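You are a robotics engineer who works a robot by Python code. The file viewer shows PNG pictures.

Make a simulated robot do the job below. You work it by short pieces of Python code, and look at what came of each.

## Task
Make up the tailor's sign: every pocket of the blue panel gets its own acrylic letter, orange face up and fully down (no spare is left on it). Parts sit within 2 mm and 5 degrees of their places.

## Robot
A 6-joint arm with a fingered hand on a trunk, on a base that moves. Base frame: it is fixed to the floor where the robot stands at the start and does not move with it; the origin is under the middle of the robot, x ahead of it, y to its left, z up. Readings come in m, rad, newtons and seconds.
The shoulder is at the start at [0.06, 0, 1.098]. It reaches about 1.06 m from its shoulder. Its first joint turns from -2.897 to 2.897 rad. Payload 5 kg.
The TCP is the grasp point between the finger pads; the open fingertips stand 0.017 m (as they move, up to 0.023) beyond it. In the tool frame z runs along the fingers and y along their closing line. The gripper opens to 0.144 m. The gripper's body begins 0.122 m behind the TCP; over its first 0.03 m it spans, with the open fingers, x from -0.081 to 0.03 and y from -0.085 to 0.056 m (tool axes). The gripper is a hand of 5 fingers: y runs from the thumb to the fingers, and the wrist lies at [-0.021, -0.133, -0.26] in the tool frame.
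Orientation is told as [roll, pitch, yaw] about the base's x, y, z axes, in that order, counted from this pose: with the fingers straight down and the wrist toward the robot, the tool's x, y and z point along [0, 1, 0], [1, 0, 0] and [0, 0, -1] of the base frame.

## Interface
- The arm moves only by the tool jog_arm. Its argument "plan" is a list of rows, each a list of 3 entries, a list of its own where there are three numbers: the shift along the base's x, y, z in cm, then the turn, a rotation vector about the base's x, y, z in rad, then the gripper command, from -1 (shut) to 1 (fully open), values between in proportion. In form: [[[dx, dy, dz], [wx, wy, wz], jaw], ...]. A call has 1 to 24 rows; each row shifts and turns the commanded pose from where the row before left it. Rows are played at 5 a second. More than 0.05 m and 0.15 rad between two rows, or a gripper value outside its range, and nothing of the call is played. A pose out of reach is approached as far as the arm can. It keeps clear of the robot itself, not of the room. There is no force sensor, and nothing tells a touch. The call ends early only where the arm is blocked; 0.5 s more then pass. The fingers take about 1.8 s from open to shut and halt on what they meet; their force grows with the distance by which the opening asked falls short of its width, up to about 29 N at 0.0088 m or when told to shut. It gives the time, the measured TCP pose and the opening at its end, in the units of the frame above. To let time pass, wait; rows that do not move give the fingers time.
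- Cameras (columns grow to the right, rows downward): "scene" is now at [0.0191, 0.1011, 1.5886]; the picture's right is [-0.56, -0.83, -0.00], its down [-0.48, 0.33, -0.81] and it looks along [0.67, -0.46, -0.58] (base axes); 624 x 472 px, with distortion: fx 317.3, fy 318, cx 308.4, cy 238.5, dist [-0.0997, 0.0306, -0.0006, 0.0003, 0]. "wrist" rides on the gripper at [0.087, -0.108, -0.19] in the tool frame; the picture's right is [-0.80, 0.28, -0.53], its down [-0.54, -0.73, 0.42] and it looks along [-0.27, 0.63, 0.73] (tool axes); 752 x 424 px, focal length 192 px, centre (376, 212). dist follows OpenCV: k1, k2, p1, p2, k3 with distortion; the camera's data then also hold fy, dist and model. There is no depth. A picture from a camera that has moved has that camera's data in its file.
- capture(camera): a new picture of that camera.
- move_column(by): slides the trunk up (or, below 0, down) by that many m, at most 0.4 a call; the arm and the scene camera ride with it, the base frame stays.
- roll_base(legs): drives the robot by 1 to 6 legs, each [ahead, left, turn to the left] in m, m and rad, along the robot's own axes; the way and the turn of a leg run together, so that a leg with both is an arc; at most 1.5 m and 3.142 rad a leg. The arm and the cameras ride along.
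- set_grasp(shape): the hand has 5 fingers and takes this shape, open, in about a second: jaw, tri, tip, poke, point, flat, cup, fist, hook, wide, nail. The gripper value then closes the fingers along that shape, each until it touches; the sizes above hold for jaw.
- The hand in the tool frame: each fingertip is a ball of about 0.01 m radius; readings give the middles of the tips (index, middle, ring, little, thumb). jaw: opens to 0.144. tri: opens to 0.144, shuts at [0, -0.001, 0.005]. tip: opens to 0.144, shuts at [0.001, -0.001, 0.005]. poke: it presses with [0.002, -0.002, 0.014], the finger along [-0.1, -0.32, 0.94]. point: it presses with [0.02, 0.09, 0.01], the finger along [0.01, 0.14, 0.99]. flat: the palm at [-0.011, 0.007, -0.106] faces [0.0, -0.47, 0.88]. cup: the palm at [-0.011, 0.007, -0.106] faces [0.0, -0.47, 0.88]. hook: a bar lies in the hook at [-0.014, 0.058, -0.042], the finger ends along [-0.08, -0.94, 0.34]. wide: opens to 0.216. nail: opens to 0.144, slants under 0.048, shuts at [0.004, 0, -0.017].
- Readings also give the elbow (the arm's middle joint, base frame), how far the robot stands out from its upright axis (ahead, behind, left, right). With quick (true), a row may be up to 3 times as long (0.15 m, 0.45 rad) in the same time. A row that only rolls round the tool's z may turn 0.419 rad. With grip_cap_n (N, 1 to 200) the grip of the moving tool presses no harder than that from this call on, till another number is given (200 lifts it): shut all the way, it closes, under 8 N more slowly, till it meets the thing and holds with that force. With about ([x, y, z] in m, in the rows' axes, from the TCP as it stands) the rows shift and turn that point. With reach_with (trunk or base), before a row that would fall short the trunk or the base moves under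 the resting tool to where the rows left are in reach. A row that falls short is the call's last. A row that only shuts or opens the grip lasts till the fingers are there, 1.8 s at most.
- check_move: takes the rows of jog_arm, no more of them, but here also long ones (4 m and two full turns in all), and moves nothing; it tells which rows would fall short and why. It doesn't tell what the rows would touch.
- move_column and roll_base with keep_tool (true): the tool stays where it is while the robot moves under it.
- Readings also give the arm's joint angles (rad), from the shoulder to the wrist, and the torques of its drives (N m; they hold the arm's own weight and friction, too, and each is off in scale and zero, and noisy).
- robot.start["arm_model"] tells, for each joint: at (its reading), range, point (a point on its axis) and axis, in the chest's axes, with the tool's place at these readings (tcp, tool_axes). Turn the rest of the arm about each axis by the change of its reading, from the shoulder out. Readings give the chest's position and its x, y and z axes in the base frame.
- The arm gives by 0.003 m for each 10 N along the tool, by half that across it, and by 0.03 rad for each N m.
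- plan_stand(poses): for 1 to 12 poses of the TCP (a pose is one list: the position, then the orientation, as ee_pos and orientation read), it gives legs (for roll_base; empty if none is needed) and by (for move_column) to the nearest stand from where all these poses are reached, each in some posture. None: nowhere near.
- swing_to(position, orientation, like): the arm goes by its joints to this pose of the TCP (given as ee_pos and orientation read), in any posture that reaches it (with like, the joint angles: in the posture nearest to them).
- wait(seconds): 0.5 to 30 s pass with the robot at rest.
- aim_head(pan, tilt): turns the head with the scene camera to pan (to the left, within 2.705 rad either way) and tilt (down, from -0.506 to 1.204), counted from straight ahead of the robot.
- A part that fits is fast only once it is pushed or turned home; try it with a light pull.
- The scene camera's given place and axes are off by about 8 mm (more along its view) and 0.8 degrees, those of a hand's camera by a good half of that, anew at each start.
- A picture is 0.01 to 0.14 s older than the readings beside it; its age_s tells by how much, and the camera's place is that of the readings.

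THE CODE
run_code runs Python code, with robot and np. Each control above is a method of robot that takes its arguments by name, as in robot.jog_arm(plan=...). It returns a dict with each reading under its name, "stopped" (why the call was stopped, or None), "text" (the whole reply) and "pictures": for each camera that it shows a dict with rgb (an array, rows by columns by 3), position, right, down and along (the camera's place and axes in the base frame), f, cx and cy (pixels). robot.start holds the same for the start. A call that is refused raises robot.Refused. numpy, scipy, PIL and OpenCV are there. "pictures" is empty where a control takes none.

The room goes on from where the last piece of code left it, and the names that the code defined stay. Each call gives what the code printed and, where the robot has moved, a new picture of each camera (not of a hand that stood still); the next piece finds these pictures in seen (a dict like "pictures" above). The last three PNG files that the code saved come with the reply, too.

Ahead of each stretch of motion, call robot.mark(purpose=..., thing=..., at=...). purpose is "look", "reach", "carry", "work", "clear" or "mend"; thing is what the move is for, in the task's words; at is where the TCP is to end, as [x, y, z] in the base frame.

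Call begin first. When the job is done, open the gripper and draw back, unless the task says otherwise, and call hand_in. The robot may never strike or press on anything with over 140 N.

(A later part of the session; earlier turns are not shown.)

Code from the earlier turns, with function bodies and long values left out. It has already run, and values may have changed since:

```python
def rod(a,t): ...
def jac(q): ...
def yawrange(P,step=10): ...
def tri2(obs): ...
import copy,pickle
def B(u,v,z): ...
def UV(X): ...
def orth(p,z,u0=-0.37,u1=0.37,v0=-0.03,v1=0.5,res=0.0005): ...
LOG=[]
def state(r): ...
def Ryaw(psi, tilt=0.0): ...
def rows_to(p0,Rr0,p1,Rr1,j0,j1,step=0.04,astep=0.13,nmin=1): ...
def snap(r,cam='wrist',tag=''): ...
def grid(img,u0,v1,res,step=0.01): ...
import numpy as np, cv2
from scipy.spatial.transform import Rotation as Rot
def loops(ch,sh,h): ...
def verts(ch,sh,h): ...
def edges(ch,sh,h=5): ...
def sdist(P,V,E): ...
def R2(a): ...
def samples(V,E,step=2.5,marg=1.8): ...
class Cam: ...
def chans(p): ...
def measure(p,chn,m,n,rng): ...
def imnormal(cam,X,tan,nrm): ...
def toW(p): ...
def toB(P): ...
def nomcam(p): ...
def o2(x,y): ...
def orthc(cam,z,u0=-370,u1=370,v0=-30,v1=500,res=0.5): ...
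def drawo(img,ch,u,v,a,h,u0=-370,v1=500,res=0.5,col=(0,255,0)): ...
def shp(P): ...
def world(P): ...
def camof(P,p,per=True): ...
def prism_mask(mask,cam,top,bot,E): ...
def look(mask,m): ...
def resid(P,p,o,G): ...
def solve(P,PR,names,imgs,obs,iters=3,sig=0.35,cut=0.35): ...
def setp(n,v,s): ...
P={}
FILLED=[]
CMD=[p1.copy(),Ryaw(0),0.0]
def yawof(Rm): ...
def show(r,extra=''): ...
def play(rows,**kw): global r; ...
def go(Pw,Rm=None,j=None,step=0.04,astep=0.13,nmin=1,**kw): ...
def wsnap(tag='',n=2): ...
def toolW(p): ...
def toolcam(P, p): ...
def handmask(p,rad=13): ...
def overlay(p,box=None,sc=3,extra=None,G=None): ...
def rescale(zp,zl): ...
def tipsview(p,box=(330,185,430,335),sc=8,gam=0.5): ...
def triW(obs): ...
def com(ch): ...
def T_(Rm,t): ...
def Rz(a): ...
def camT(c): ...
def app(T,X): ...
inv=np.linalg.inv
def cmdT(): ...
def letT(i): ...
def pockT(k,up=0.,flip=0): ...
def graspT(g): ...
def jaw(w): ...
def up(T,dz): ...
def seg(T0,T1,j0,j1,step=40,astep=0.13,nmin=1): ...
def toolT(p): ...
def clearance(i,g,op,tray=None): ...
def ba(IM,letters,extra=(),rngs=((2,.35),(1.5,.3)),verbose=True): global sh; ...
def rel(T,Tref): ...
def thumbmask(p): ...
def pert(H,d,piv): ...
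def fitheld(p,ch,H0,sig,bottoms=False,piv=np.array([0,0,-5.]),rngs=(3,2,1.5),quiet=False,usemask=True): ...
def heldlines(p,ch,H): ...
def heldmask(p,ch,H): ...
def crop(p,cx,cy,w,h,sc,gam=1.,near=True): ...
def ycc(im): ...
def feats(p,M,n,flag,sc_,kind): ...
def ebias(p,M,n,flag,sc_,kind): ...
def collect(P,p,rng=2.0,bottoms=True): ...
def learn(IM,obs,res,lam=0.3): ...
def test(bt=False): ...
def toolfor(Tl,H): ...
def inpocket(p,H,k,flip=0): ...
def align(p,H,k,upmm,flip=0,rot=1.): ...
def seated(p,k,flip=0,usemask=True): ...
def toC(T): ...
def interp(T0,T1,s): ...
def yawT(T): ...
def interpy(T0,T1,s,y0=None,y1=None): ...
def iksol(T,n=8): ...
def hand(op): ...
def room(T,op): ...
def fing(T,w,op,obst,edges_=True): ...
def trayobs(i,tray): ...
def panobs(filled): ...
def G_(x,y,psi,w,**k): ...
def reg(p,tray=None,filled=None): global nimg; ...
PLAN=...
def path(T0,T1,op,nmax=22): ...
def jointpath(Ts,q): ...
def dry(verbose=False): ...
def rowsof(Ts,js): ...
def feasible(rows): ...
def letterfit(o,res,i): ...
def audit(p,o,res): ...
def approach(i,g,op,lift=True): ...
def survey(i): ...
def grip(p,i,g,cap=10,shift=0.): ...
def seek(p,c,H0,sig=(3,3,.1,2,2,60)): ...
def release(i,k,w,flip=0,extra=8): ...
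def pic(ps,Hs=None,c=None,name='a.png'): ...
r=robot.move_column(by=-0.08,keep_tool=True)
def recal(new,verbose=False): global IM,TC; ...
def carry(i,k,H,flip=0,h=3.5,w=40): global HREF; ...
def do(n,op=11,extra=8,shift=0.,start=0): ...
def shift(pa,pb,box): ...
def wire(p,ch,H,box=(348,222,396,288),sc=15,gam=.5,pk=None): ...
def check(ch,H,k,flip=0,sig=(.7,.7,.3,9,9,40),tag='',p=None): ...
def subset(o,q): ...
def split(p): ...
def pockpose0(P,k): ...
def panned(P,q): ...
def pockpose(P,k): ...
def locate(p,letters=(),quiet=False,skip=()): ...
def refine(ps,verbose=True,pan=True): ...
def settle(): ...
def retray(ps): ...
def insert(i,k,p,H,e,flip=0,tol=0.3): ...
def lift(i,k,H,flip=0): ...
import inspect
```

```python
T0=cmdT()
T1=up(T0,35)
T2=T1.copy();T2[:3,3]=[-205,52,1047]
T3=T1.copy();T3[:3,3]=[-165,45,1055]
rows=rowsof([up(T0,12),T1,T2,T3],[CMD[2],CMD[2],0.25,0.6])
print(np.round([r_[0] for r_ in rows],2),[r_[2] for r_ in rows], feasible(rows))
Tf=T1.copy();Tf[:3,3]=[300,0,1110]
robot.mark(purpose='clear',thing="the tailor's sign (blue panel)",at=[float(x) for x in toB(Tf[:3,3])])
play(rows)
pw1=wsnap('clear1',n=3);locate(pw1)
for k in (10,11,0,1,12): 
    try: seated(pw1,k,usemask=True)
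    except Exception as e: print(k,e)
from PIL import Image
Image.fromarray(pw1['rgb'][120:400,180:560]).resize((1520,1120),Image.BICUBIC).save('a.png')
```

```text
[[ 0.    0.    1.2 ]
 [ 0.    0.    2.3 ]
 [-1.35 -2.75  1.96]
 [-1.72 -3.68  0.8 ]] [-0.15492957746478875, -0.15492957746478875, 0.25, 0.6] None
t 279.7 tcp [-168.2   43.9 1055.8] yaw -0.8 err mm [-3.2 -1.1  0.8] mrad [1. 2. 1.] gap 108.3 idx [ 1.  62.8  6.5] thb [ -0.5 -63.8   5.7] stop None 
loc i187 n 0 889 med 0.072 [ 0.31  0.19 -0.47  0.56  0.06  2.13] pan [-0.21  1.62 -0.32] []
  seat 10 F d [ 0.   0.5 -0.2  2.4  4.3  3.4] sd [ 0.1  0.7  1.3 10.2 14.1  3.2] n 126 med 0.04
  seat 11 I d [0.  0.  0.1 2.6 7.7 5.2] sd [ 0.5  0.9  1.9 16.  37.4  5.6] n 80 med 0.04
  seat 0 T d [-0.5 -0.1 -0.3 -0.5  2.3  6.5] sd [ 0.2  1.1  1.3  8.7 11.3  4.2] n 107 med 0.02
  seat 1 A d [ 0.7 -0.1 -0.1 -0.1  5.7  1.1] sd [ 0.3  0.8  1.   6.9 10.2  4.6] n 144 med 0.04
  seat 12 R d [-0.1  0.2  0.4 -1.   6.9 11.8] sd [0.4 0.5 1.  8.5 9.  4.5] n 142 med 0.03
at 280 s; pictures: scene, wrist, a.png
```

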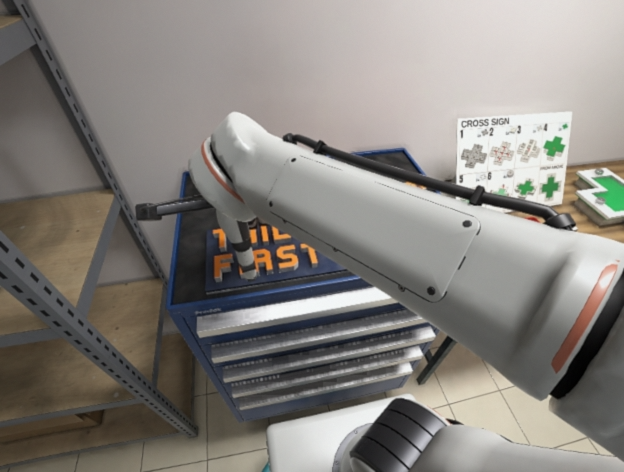

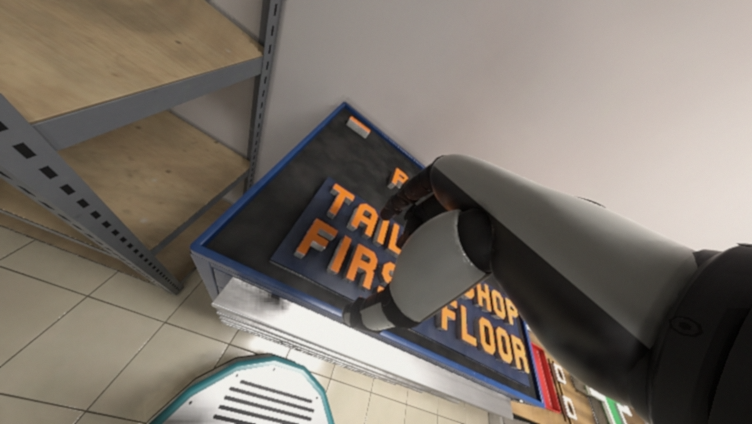

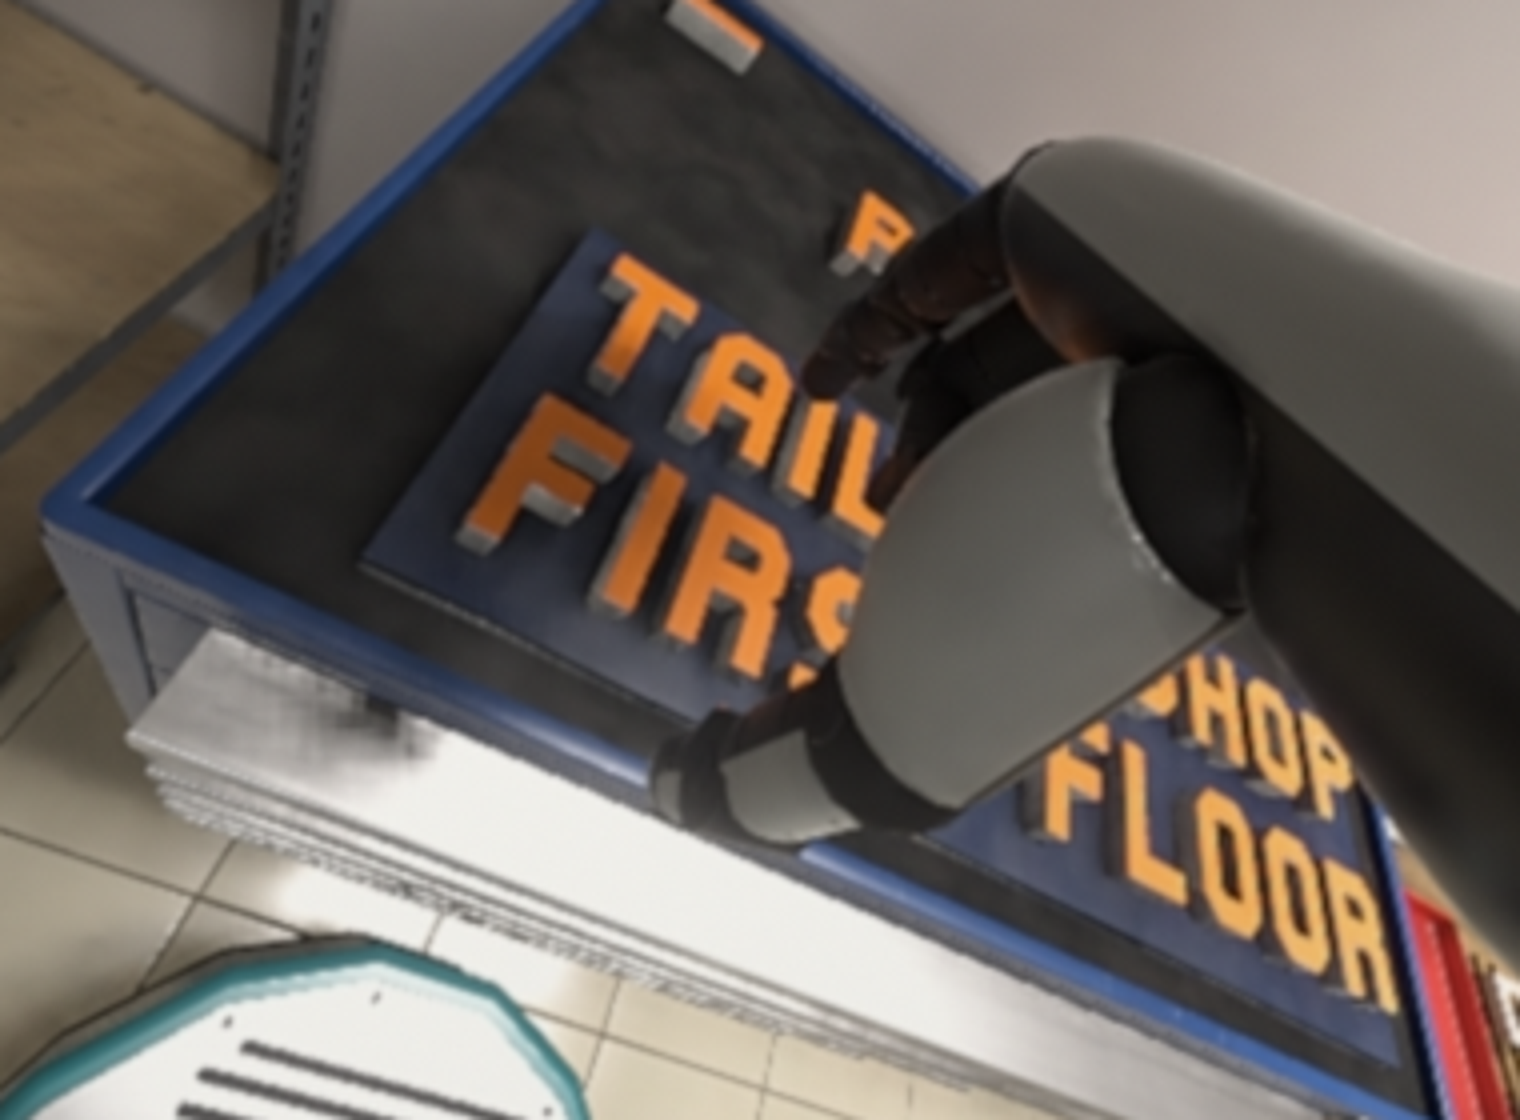

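```python
T0=cmdT();Tf=T0.copy();Tf[:3,3]=[330,-20,1090]
n=11
Ts=[]
for s in np.linspace(0,1,n+1)[1:]:
    T=T0.copy();T[:3,3]=T0[:3,3]+s*(Tf[:3,3]-T0[:3,3]);Ts.append(T)
rows=rowsof(Ts,[min(1.0,0.6+0.2*(i+1)) for i in range(n)])
print(feasible(rows),[round(room(T,144)[0]) for T in Ts])
assert feasible(rows) is None
robot.mark(purpose='clear',thing="the tailor's sign (blue panel)",at=[float(x) for x in toB(Tf[:3,3])])
play(rows)
pw2=wsnap('clear2',n=3);locate(pw2)
ps2=robot.capture(camera='scene')['pictures']['scene']
Image.fromarray(ps2['rgb'][130:330,150:470]).resize((1600,1000),Image.BICUBIC).save('a.png')
Image.fromarray(pw2['rgb'][60:380,130:530]).resize((1600,1280),Image.BICUBIC).save('b.png')
```

```text
would fall short: row 2, 3, 4, 5, 6, 7, 8, 9, 10, 11 (row 2: the arm would meet the robot's body; short by 0.037 m and 0.0 rad; another posture of the arm reaches the last pose; with reach_with the robot looks for a place from which the rows are in reach)
fingertips at the last pose, as now bent (base frame): [[0.548, -0.643, 1.088], [0.473, -0.635, 1.158], [0.462, -0.655, 1.169], [0.456, -0.671, 1.178], [0.419, -0.607, 1.084]]
Traceback (most recent call last):
  File "code86", line 7, in <module>
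    print(feasible(rows),[round(room(T,144)[0]) for T in Ts])
          ~~~~~~~~^^^^^^
RuntimeError: reach
at 280 s; pictures: scene, wrist
```

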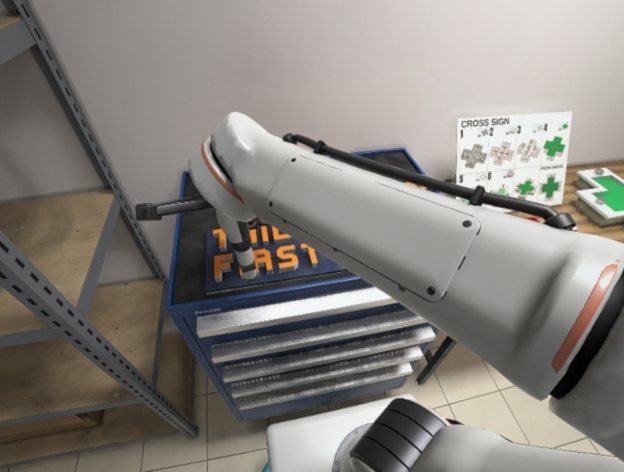

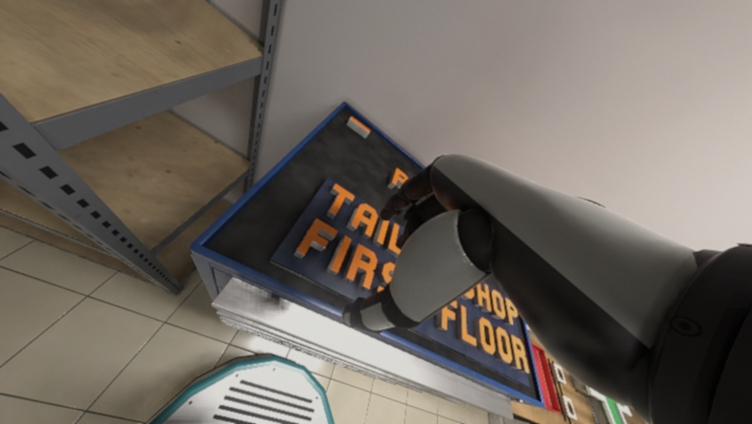

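```python
T0=cmdT()
def mk(pos,dyaw):
    T=T0.copy();T[:3,:3]=Rot.from_euler('z',dyaw,degrees=True).as_matrix()@T0[:3,:3];T[:3,3]=pos;return T
cands={}
for name,pos,dy in (('a',[330,100,1090],0),('b',[330,150,1090],0),('c',[330,100,1090],30),('d',[330,60,1090],45),('e',[330,100,1090],60),('f',[330,50,1090],85),('g',[330,150,1100],45)):
    Tf=mk(pos,dy);n=12
    Ts=[interpy(T0,Tf,s) for s in np.linspace(0,1,n+1)[1:]]
    rows=rowsof(Ts,[min(1.0,0.6+0.2*(i+1)) for i in range(n)])
    res=robot.check_move(plan=rows)
    cands[name]=(Tf,rows)
    print(name,pos,dy,res['text'][:230].replace('\n',' | '),min(round(room(T,144)[0]) for T in Ts))
print({k:v for k,v in r.items() if k not in('pictures','text')})
```

```text
a [330, 100, 1090] 0 would fall short: row 3, 4, 5, 6, 7, 8, 9, 10, 11, 12 (row 3: the arm would meet the robot's body; short by 0.037 m and 0.0 rad; another posture of the arm reaches the last pose; with reach_with the robot looks for a place from wh 242
b [330, 150, 1090] 0 every row is in reach | fingertips at the last pose, as now bent (base frame): [[0.712, -0.688, 1.087], [0.637, -0.679, 1.157], [0.625, -0.7, 1.169], [0.619, -0.716, 1.178], [0.583, -0.651, 1.084]] 192
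c [330, 100, 1090] 30 would fall short: row 2, 3, 4, 5, 6, 7, 8, 9, 10, 11, 12 (row 2: the arm would meet the robot's body; short by 0.004 m and 0.0 rad; another posture of the arm reaches the last pose; with reach_with the robot looks for a place from 259
d [330, 60, 1090] 45 would fall short: row 2, 3, 4, 5, 6, 7, 8, 9, 10, 11, 12 (row 2: the arm would meet the robot's body; short by 0.022 m and 0.035 rad; another posture of the arm reaches the last pose; with reach_with the robot looks for a place fr 297
e [330, 100, 1090] 60 would fall short: row 2, 3, 4, 5, 6, 7, 8, 9, 10, 11, 12 (row 2: the arm would meet the robot's body; short by 0.005 m and 0.017 rad; another posture of the arm reaches the last pose; with reach_with the robot looks for a place fr 259
f [330, 50, 1090] 85 would fall short: row 2, 3, 4, 5, 6, 7, 8, 9, 10, 11, 12 (row 2: the arm would meet the robot's body; short by 0.029 m and 0.087 rad; another posture of the arm reaches the last pose; with reach_with the robot looks for a place fr 299
g [330, 150, 1100] 45 every row is in reach | fingertips at the last pose, as now bent (base frame): [[0.706, -0.637, 1.098], [0.647, -0.684, 1.167], [0.653, -0.707, 1.179], [0.66, -0.722, 1.188], [0.589, -0.702, 1.094]] 212
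{'stopped': None, 't': 279.7, 'ee_pos': [0.674, -0.162, 1.0558], 'orientation': [0.007, -0.045, -0.277], 'finger_gap': 0.1083, 'shape': 'tip', 'fingertips': [[0.001, 0.0628, 0.0065], [-0.0115, -0.0052, -0.0671], [-0.035, -0.0095, -0.0788], [-0.0522, -0.0105, -0.0887], [-0.0005, -0.0638, 0.0057]], 'joint angles': [-0.548, -0.501, 0.0, 2.255, -0.724, 0.97, 0.522], 'joint torques': [-0.26, -12.65, 0.71, -18.57, -1.75, -2.32, 0.27], 'elbow': [0.1348, -0.2632, 1.3459], "joints allow a turn about the tool's z of": [3.491, -2.443], 'trunk travel left (down, up)': [-0.427, 0.163], 'robot x, y, heading': [0.2084, -0.2067, -0.265], 'stands out': [0.518, 0.319, 0.319, 0.319], 'chest position': [0.2075, -0.2081, 1.0177], 'chest axes': [[0.9649, -0.2626, 0.0], [0.2626, 0.9649, -0.0006], [0.0001, 0.0006, 1.0]], 'head pan, tilt': [-0.201, 0.799]}
at 280 s; pictures: scene, wrist
```

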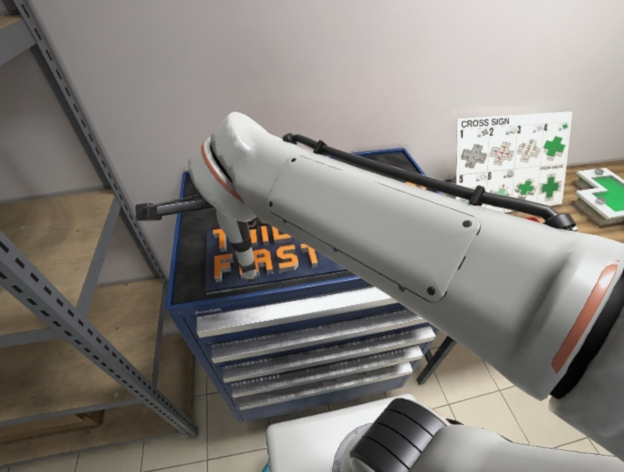

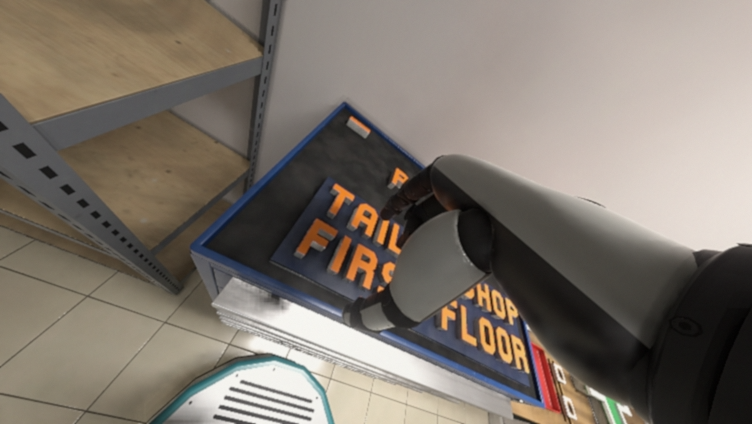

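```python
T0=cmdT();ok=None
for pos in ([335,175,1130],[335,165,1110],[330,150,1090]):
    Tf=mk(pos,0);n=12
    Ts=[interpy(T0,Tf,s) for s in np.linspace(0,1,n+1)[1:]]
    rows=rowsof(Ts,[min(1.0,0.6+0.2*(i+1)) for i in range(n)])
    t=robot.check_move(plan=rows)['text'];m=min(round(room(T,144)[0]) for T in Ts);print(pos,t[:60],m)
    if t.startswith('every row') and m>60: ok=rows;break
assert ok
robot.mark(purpose='clear',thing="the tailor's sign (blue panel)",at=[float(x) for x in toB(Tf[:3,3])])
play(ok)
pw2=wsnap('clear2',n=3)
sc=[robot.capture(camera='scene')['pictures']['scene'] for _ in range(4)]
ps2=copy.deepcopy(sc[-1]);ps2['rgb']=np.mean([q['rgb'] for q in sc],0).round().astype(np.uint8)
Image.fromarray(ps2['rgb'][130:330,150:470]).resize((1600,1000),Image.BICUBIC).save('a.png')
Image.fromarray(pw2['rgb'][60:380,60:460]).resize((1600,1280),Image.BICUBIC).save('b.png')
locate(pw2)
```

```text
[335, 175, 1130] every row is in reach
fingertips at the last pose, as now be 167
t 283.5 tcp [ 334.8  176.7 1129.7] yaw -0.9 err mm [-0.2  1.7 -0.3] mrad [-3. -3. -1.] gap 131.8 idx [ 0.3 81.2  4. ] thb [ -0.2 -83.9   3.9] stop None 
loc i188 n 0 969 med 0.063 [-0.82  0.58  0.65  0.7  -1.87 -0.82] pan [-0.22  1.43 -0.25] []
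at 287 s; pictures: scene, wrist, a.png, b.png
```

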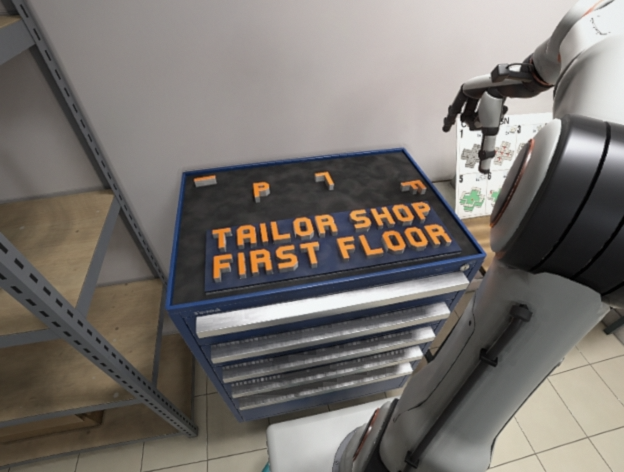

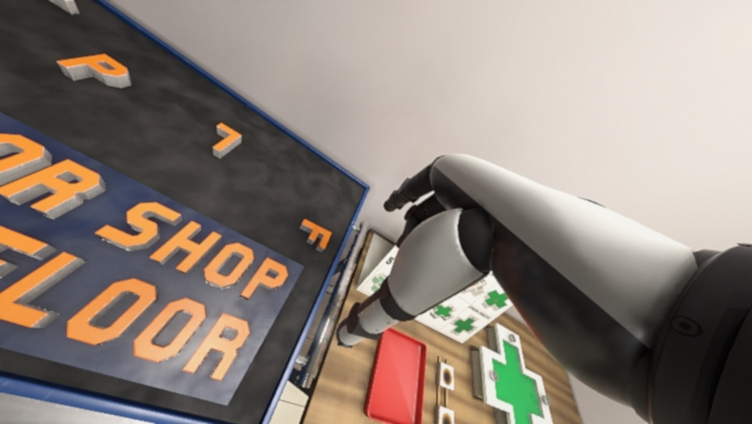

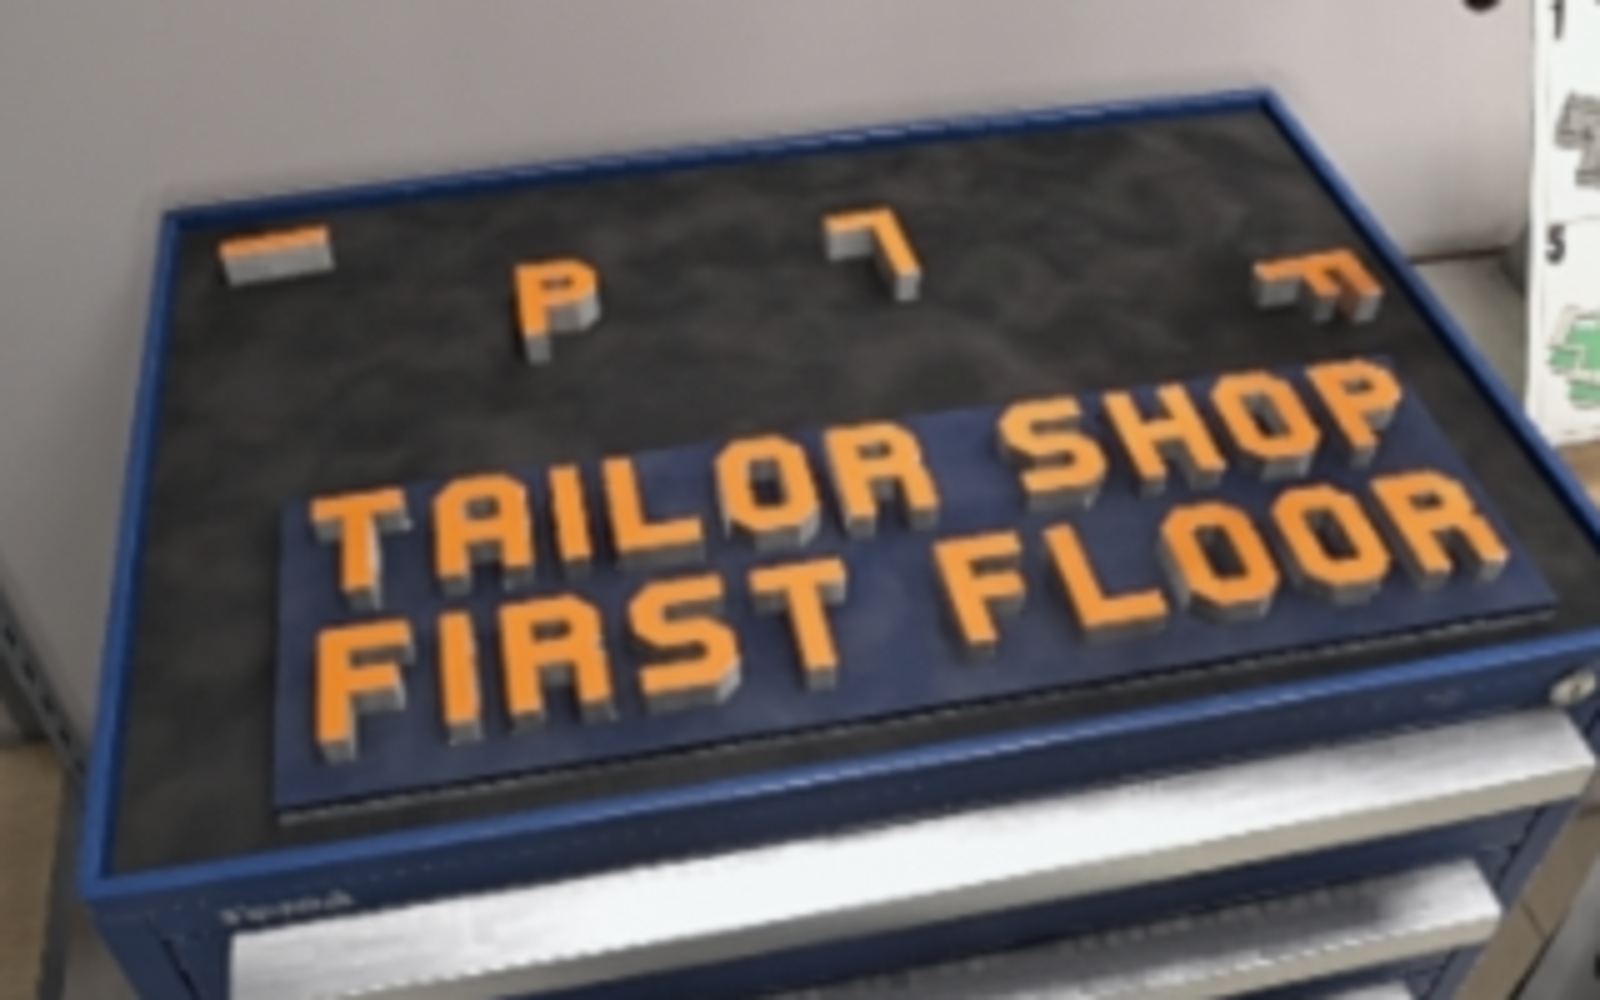

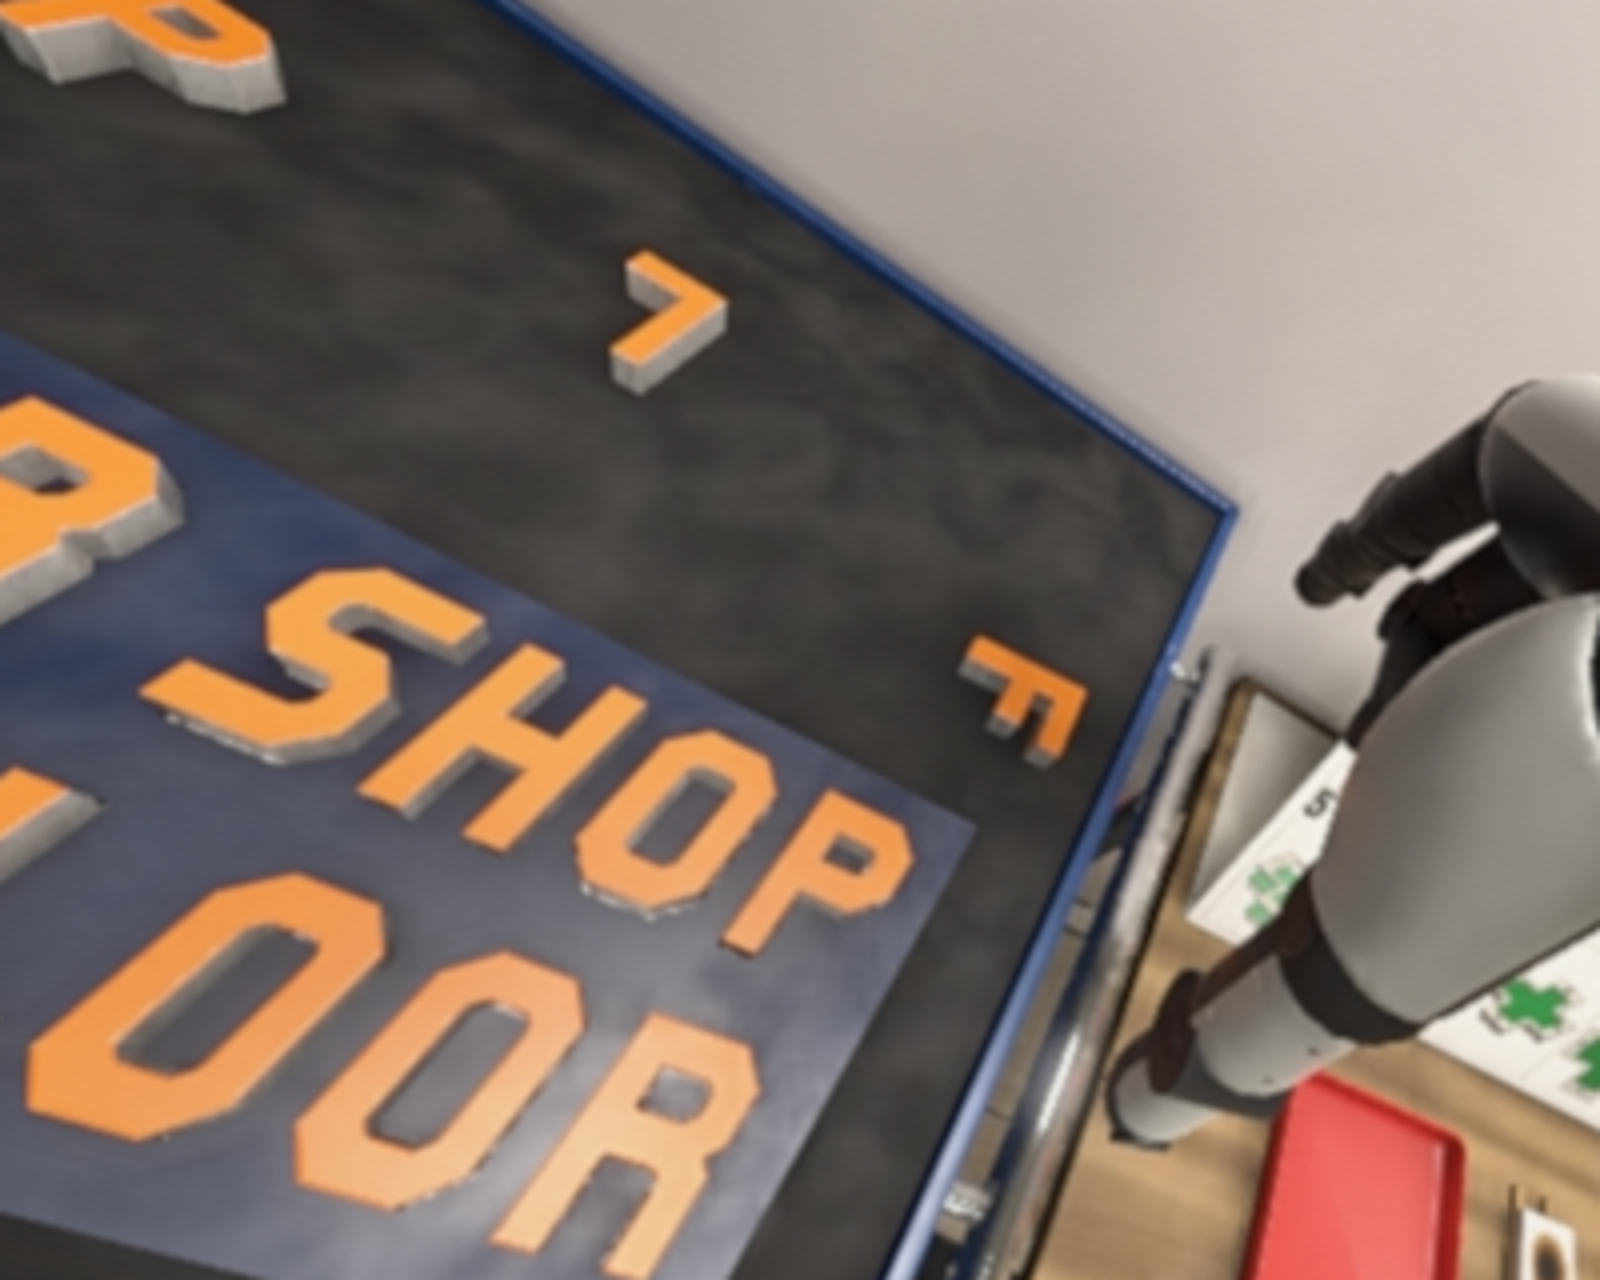

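```python
print('wrist, final pose')
for k in (4,5,6,7,8,9,15,16,17,18,19):
    try: seated(pw2,k,usemask=False)
    except Exception as e: print(k,repr(e))
print('wrist, first clear pose')
for k in (2,3):
    try: seated(pw1,k,usemask=True)
    except Exception as e: print(k,repr(e))
try:
    q=copy.deepcopy(ps2);q['cam']='scene';q['tag']='final';q['rd']={k:v for k,v in r.items() if k not in('pictures','text')};q['cmd']=copy.deepcopy(CMD)
    q=reg(q);locate(q)
    q['mask']=np.zeros(q['rgb'].shape[:2],bool)
    print('scene')
    for k in range(20):
        try: seated(q,k,usemask=False)
        except Exception as e: print(k,repr(e))
    overlay(q,(195,165,465,300),6)
except Exception as e: print('scene fit',repr(e))
s0=robot.start['pictures']['scene']['rgb']
Image.fromarray(np.hstack([s0,ps2['rgb']])).resize((1872,708),Image.BICUBIC).save('c.png')
print(robot.wait(seconds=0.5)['finger_gap'] if False else r['finger_gap'])
```

```text
wrist, final pose
  seat 4 O d [ 0.2  0.4  0.1  0.4 -6.8 -0.7] sd [ 1.2  0.4  1.4 10.3 12.  10.7] n 50 med 0.02
  seat 5 R d [ 0.2 -0.3  1.2 -6.5 -6.7  5.6] sd [0.7 0.2 0.9 5.9 5.1 4.6] n 133 med 0.03
  seat 6 S d [ 0.   0.4  0.1 -4.8  1.   5. ] sd [0.3 0.1 0.7 8.1 7.5 3.8] n 128 med 0.03
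  seat 7 H d [ 0.8 -0.8  0.2  3.5 -0.4  0.8] sd [ 0.3  0.2  1.  11.6  9.9  3.6] n 160 med 0.02
  seat 8 O d [-0.1  0.5 -0.2 -0.6  4.2  1.9] sd [ 0.1  0.2  1.  15.5 18.4  5.3] n 132 med 0.03
  seat 9 P d [ 0.3  0.1 -0.7  6.5  4.9 -1.7] sd [ 0.1  0.3  1.4 19.7 24.1  3.4] n 119 med 0.03
  seat 15 F d [-0.2  0.4  0.5  3.5 -1.1 -0.2] sd [ 1.2  0.1  2.  36.  39.2  5.7] n 36 med 0.02
  seat 16 L d [ -0.2  -0.5   1.   -4.1 -11.7   3.9] sd [ 0.5  0.1  0.9 12.5 10.6  6. ] n 86 med 0.03
  seat 17 O d [ 0.9  0.   0.5 -2.3 -3.7  0.5] sd [ 0.2  0.   0.5 11.4  7.6  5.2] n 132 med 0.03
  seat 18 O d [ 0.3  0.5  0.3 -4.5 -3.8 -1.6] sd [ 0.1  0.1  0.6 19.8 14.9  5.1] n 132 med 0.05
  seat 19 R d [ -0.3   0.2  -0.5 -17.9   9.9  14.5] sd [ 0.   0.1  0.6 23.4 28.6  2.2] n 142 med 0.04
wrist, first clear pose
  seat 2 I d [  1.5  -0.9  -2.  -90.3 -10.8 -41. ] sd [ 0.7  1.1  1.4 13.7 37.3  8.5] n 80 med 0.04
  seat 3 L d [-0.4  0.1 -0.2 -2.9 10.1  3.9] sd [ 0.8  1.1  1.4 12.2 33.1  8.8] n 77 med 0.03
loc i189 n 0 1019 med 0.193 [  0.72   1.23   3.65 -11.5    8.12   2.55] pan [-0.25  1.24 -0.24] []
scene
  seat 0 T d [ -0.4  -0.2  -0.5  -5.1 -12.1  -7. ] sd [ 0.3  1.3  1.3  8.9 13.3  6.1] n 107 med 0.05
  seat 1 A d [ 1.1 -0.4 -0.1 -7.3 -4.4 -6.2] sd [ 0.1  1.2  1.2  7.  13.3  5.2] n 146 med 0.03
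  seat 2 I d [  0.8  -0.3  -0.9 -35.    4.8  10.6] sd [ 0.1  1.3  1.4 10.9 38.4  5.3] n 80 med 0.04
  seat 3 L d [  0.1  -0.1  -0.6 -23.4   7.2  -0.7] sd [ 0.1  1.3  1.3 10.2 16.6  5.7] n 108 med 0.04
  seat 4 O d [  0.4   0.1   0.1 -16.5  -8.7   4.7] sd [ 0.2  1.2  1.2  6.7 13.6  9. ] n 132 med 0.06
  seat 5 R d [-0.4 -0.2 -0.1 -8.1  1.6  3.4] sd [ 0.3  1.2  1.2  7.7 11.9  5.8] n 140 med 0.08
  seat 6 S d [  0.   -0.5   0.5  -0.7 -22.8 -10.4] sd [ 0.5  1.2  1.2  5.9 10.7  8.1] n 128 med 0.06
  seat 7 H d [  1.2  -0.8  -0.1 -16.2  -3.8  -3.6] sd [0.6 1.2 1.2 8.7 8.9 6.3] n 155 med 0.06
  seat 8 O d [  0.3   0.1   0.1 -10.1  -6.3   4.8] sd [ 0.7  1.1  1.1  7.   8.9 11. ] n 132 med 0.04
  seat 9 P d [ 0.4 -0.4  0.  -0.2 -1.2  2.3] sd [ 0.8  1.1  1.1  8.7 10.7  8.9] n 109 med 0.06
  seat 10 F d [ 0.2 -0.2  0.9 -0.6 -0.5 -6. ] sd [ 0.3  1.2  1.4  8.5 14.9  5.3] n 126 med 0.03
  seat 11 I d [  0.2   0.    0.2 -14.7   2.5   0.9] sd [ 0.2  1.3  1.5 11.2 38.4  5.2] n 80 med 0.06
  seat 12 R d [ 0.2 -0.3  1.  -9.  -5.9  5.7] sd [ 0.1  1.1  1.3  7.3 13.6  4.4] n 142 med 0.05
  seat 13 S d [ 0.4  0.3  0.3 -4.9 -8.3 -3.5] sd [ 0.2  1.2  1.4  6.3 11.5  6.6] n 128 med 0.04
  seat 14 T d [ -0.3  -0.1   0.  -13.2  -9.1  -3.2] sd [ 0.3  1.2  1.5  9.3 13.8  5.6] n 107 med 0.06
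  seat 15 F d [-0.4 -0.2  0.9 -5.9 -3.2  7.4] sd [ 0.5  1.2  1.4  8.4 13.2  5.7] n 124 med 0.06
  seat 16 L d [ -0.2  -0.4  -0.2 -14.9   6.2   1.1] sd [ 0.6  1.1  1.4 11.1 15.8  7.1] n 108 med 0.03
  seat 17 O d [  1.2  -0.1   0.3 -10.1   4.4  -3. ] sd [0.7 1.1 1.3 7.2 9.3 9.7] n 132 med 0.04
  seat 18 O d [  0.4   0.2   0.6 -10.7   0.5   5.9] sd [ 0.8  1.   1.2  7.2  8.7 10.6] n 132 med 0.04
  seat 19 R d [-0.2 -0.2  0.6 -0.9 -5.4 24.4] sd [0.9 1.  1.2 8.2 7.9 8.3] n 136 med 0.06
0.1318
at 287 s; pictures: c.png
```

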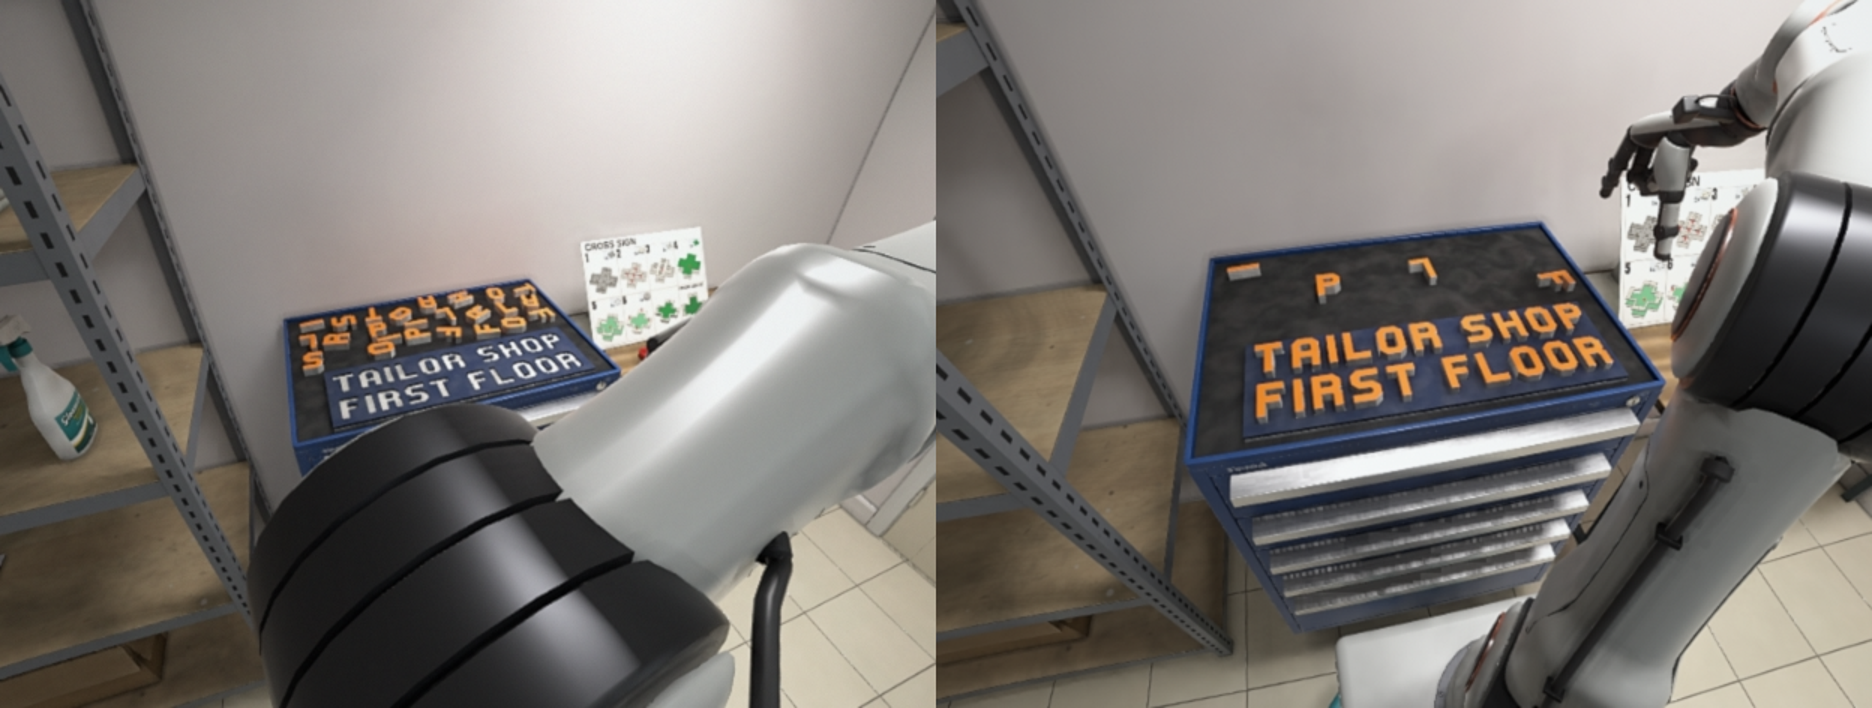

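```python
print(len(LOG))
import io,contextlib
out=[]
for j,p in enumerate(LOG):
    if p.get('cam')!='wrist' or 'rd' not in p or p['rd']['t']<200: continue
    try:
        C=inv(camT(camof(P,p)))@pockT(2,-P['dep'][0],0)
    except Exception as e: continue
    pts=np.array([C@np.array([x,y,0,1.]) for x in(-6,6) for y in(-30,30)])[:,:3]
    if (pts[:,2]<=30).any(): continue
    uv=pts[:,:2]/pts[:,2:]*192+[376,212]
    if uv[:,0].min()<10 or uv[:,0].max()>740 or uv[:,1].min()<10 or uv[:,1].max()>414: continue
    out.append((j,p['rd']['t'],p['tag'],uv.mean(0).round(),round(np.linalg.norm(C[:3,3])),uv))
for o in out: print(o[:5])
```

```text
188
(135, 200.5, 'rel16', array([248., 104.]), 289)
(140, 211.5, '', array([317., 214.]), 233)
(141, 212.1, '', array([318., 212.]), 229)
(142, 212.9, '', array([319., 210.]), 225)
(143, 214.4, 'rel12', array([319., 210.]), 225)
(148, 223.4, '', array([283., 142.]), 283)
(149, 224.7, '', array([285., 139.]), 281)
(150, 225.5, '', array([287., 137.]), 277)
(151, 226.8, 'rel15', array([287., 137.]), 277)
(152, 230.0, 'hover16', array([447., 375.]), 320)
(154, 232.6, 'grip16', array([470., 378.]), 302)
(155, 233.7, 'lift16', array([445., 373.]), 324)
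(156, 236.4, '', array([363., 196.]), 278)
(157, 236.9, '', array([365., 194.]), 275)
(158, 237.8, '', array([366., 192.]), 271)
(159, 239.0, 'rel13', array([366., 192.]), 271)
(164, 250.3, '', array([418., 228.]), 330)
(165, 250.8, '', array([420., 227.]), 329)
(166, 251.2, '', array([421., 227.]), 329)
(167, 252.0, '', array([424., 226.]), 326)
(168, 253.1, 'rel14', array([423., 226.]), 326)
(169, 255.1, 'hover18', array([295., 186.]), 255)
(170, 256.1, 'around18', array([301., 170.]), 234)
(171, 257.2, 'grip18', array([301., 170.]), 234)
(172, 258.3, 'lift18', array([293., 186.]), 261)
(173, 261.5, '', array([411., 230.]), 308)
(174, 262.1, '', array([412., 227.]), 306)
(175, 262.8, '', array([414., 226.]), 302)
(176, 264.1, 'rel11', array([414., 226.]), 303)
(177, 267.4, 'hover21', array([354., 121.]), 405)
(178, 269.1, 'around21', array([362., 109.]), 393)
(179, 270.2, 'grip21', array([362., 109.]), 393)
(180, 271.3, 'lift21', array([353., 124.]), 410)
(181, 274.5, '', array([434., 247.]), 335)
(182, 275.8, '', array([434., 243.]), 330)
(183, 276.2, '', array([435., 244.]), 331)
(184, 276.9, '', array([437., 243.]), 329)
(185, 278.4, 'rel10', array([437., 243.]), 329)
(186, 279.7, 'clear1', array([383., 230.]), 346)
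at 287 s; pictures: none, as the robot has not moved
```

```python
tiles=[]
for j in (143,151,159,169,171,172,177,179,180,186):
    p=LOG[j]
    print(j,p['rd']['t'],p['tag'],end=' ')
    try: seated(p,2,usemask=False)
    except Exception as e: print(repr(e))
    c=[o for o in out if o[0]==j][0][3].astype(int)
    x0=max(0,c[0]-45);y0=max(0,c[1]-45)
    tiles.append(np.array(Image.fromarray(p['rgb'][y0:y0+90,x0:x0+90]).resize((360,360),Image.BICUBIC)))
Image.fromarray(np.vstack([np.hstack(tiles[:5]),np.hstack(tiles[5:])])).save('a.png')
```

```text
143 214.4 rel12   seat 2 I d [ 0.7 -0.5 -0.   4.2  0.3  8.6] sd [ 0.7  0.1  1.  28.1 31.3 19.3] n 80 med 0.03
151 226.8 rel15   seat 2 I d [ 0.3 -0.1 -0.6  1.8  0.6  4.9] sd [ 0.5  1.2  1.2  8.4 33.4  4.1] n 80 med 0.02
159 239.0 rel13   seat 2 I d [ 0.7 -0.2 -0.3 -2.4  5.7  8.1] sd [ 0.4  1.3  1.3  9.  35.5  4.6] n 80 med 0.05
169 255.1 hover18   seat 2 I d [ 0.4 -1.  -0.2  3.8  1.4  4.9] sd [ 0.9  0.3  1.3 24.  31.9 16.7] n 80 med 0.02
171 257.2 grip18   seat 2 I d [ 0.4 -1.  -0.4 -2.6  3.8  9.2] sd [ 0.9  0.3  1.1 21.8 30.  17.7] n 80 med 0.02
172 258.3 lift18   seat 2 I d [ 0.5 -0.8 -0.4 -0.6 -0.4  6.8] sd [ 0.9  0.3  1.3 24.4 32.1 16.9] n 80 med 0.02
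177 267.4 hover21   seat 2 I d [-0.1 -0.9 -0.4  2.2  2.1  6.1] sd [ 1.3  0.2  0.8 18.5 28.2 30.8] n 80 med 0.02
179 270.2 grip21   seat 2 I d [-0.7 -0.6 -0.6 -5.8 26.9 15.5] sd [ 1.4  0.2  0.7 16.5 27.5 30.9] n 80 med 0.02
180 271.3 lift21   seat 2 I d [-0.5 -0.6 -0.5 -4.3 16.3 12.6] sd [ 1.3  0.2  0.8 19.1 28.9 30.4] n 80 med 0.02
186 279.7 clear1   seat 2 I d [  1.5  -0.9  -1.8 -90.8 -10.8 -41.3] sd [ 0.7  1.1  1.4 13.7 37.3  8.5] n 80 med 0.04
at 287 s; pictures: a.png
```

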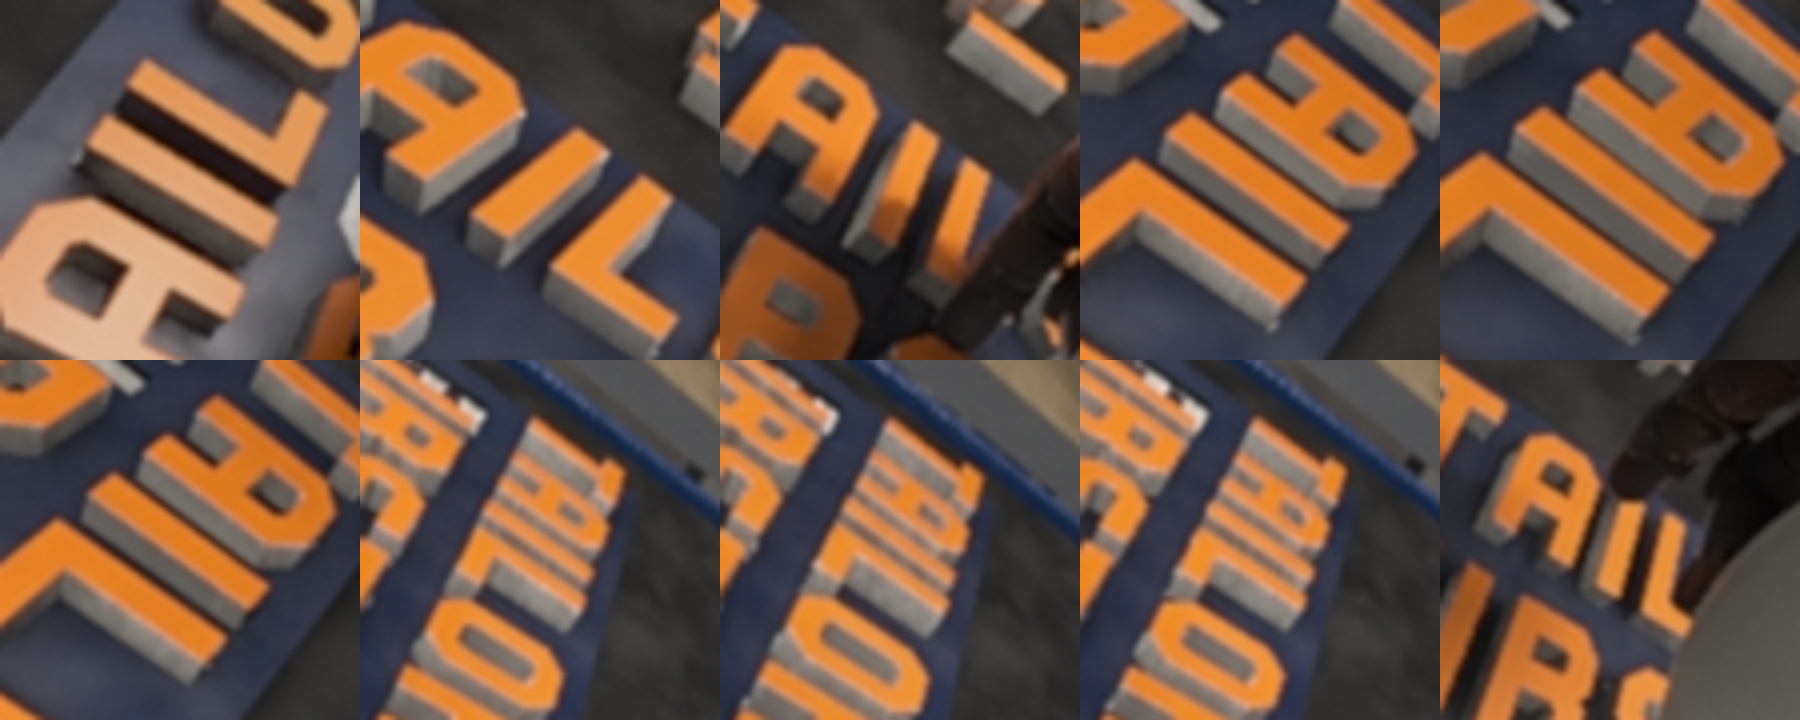

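Request:
hand_in()

```text
Handed in.
```

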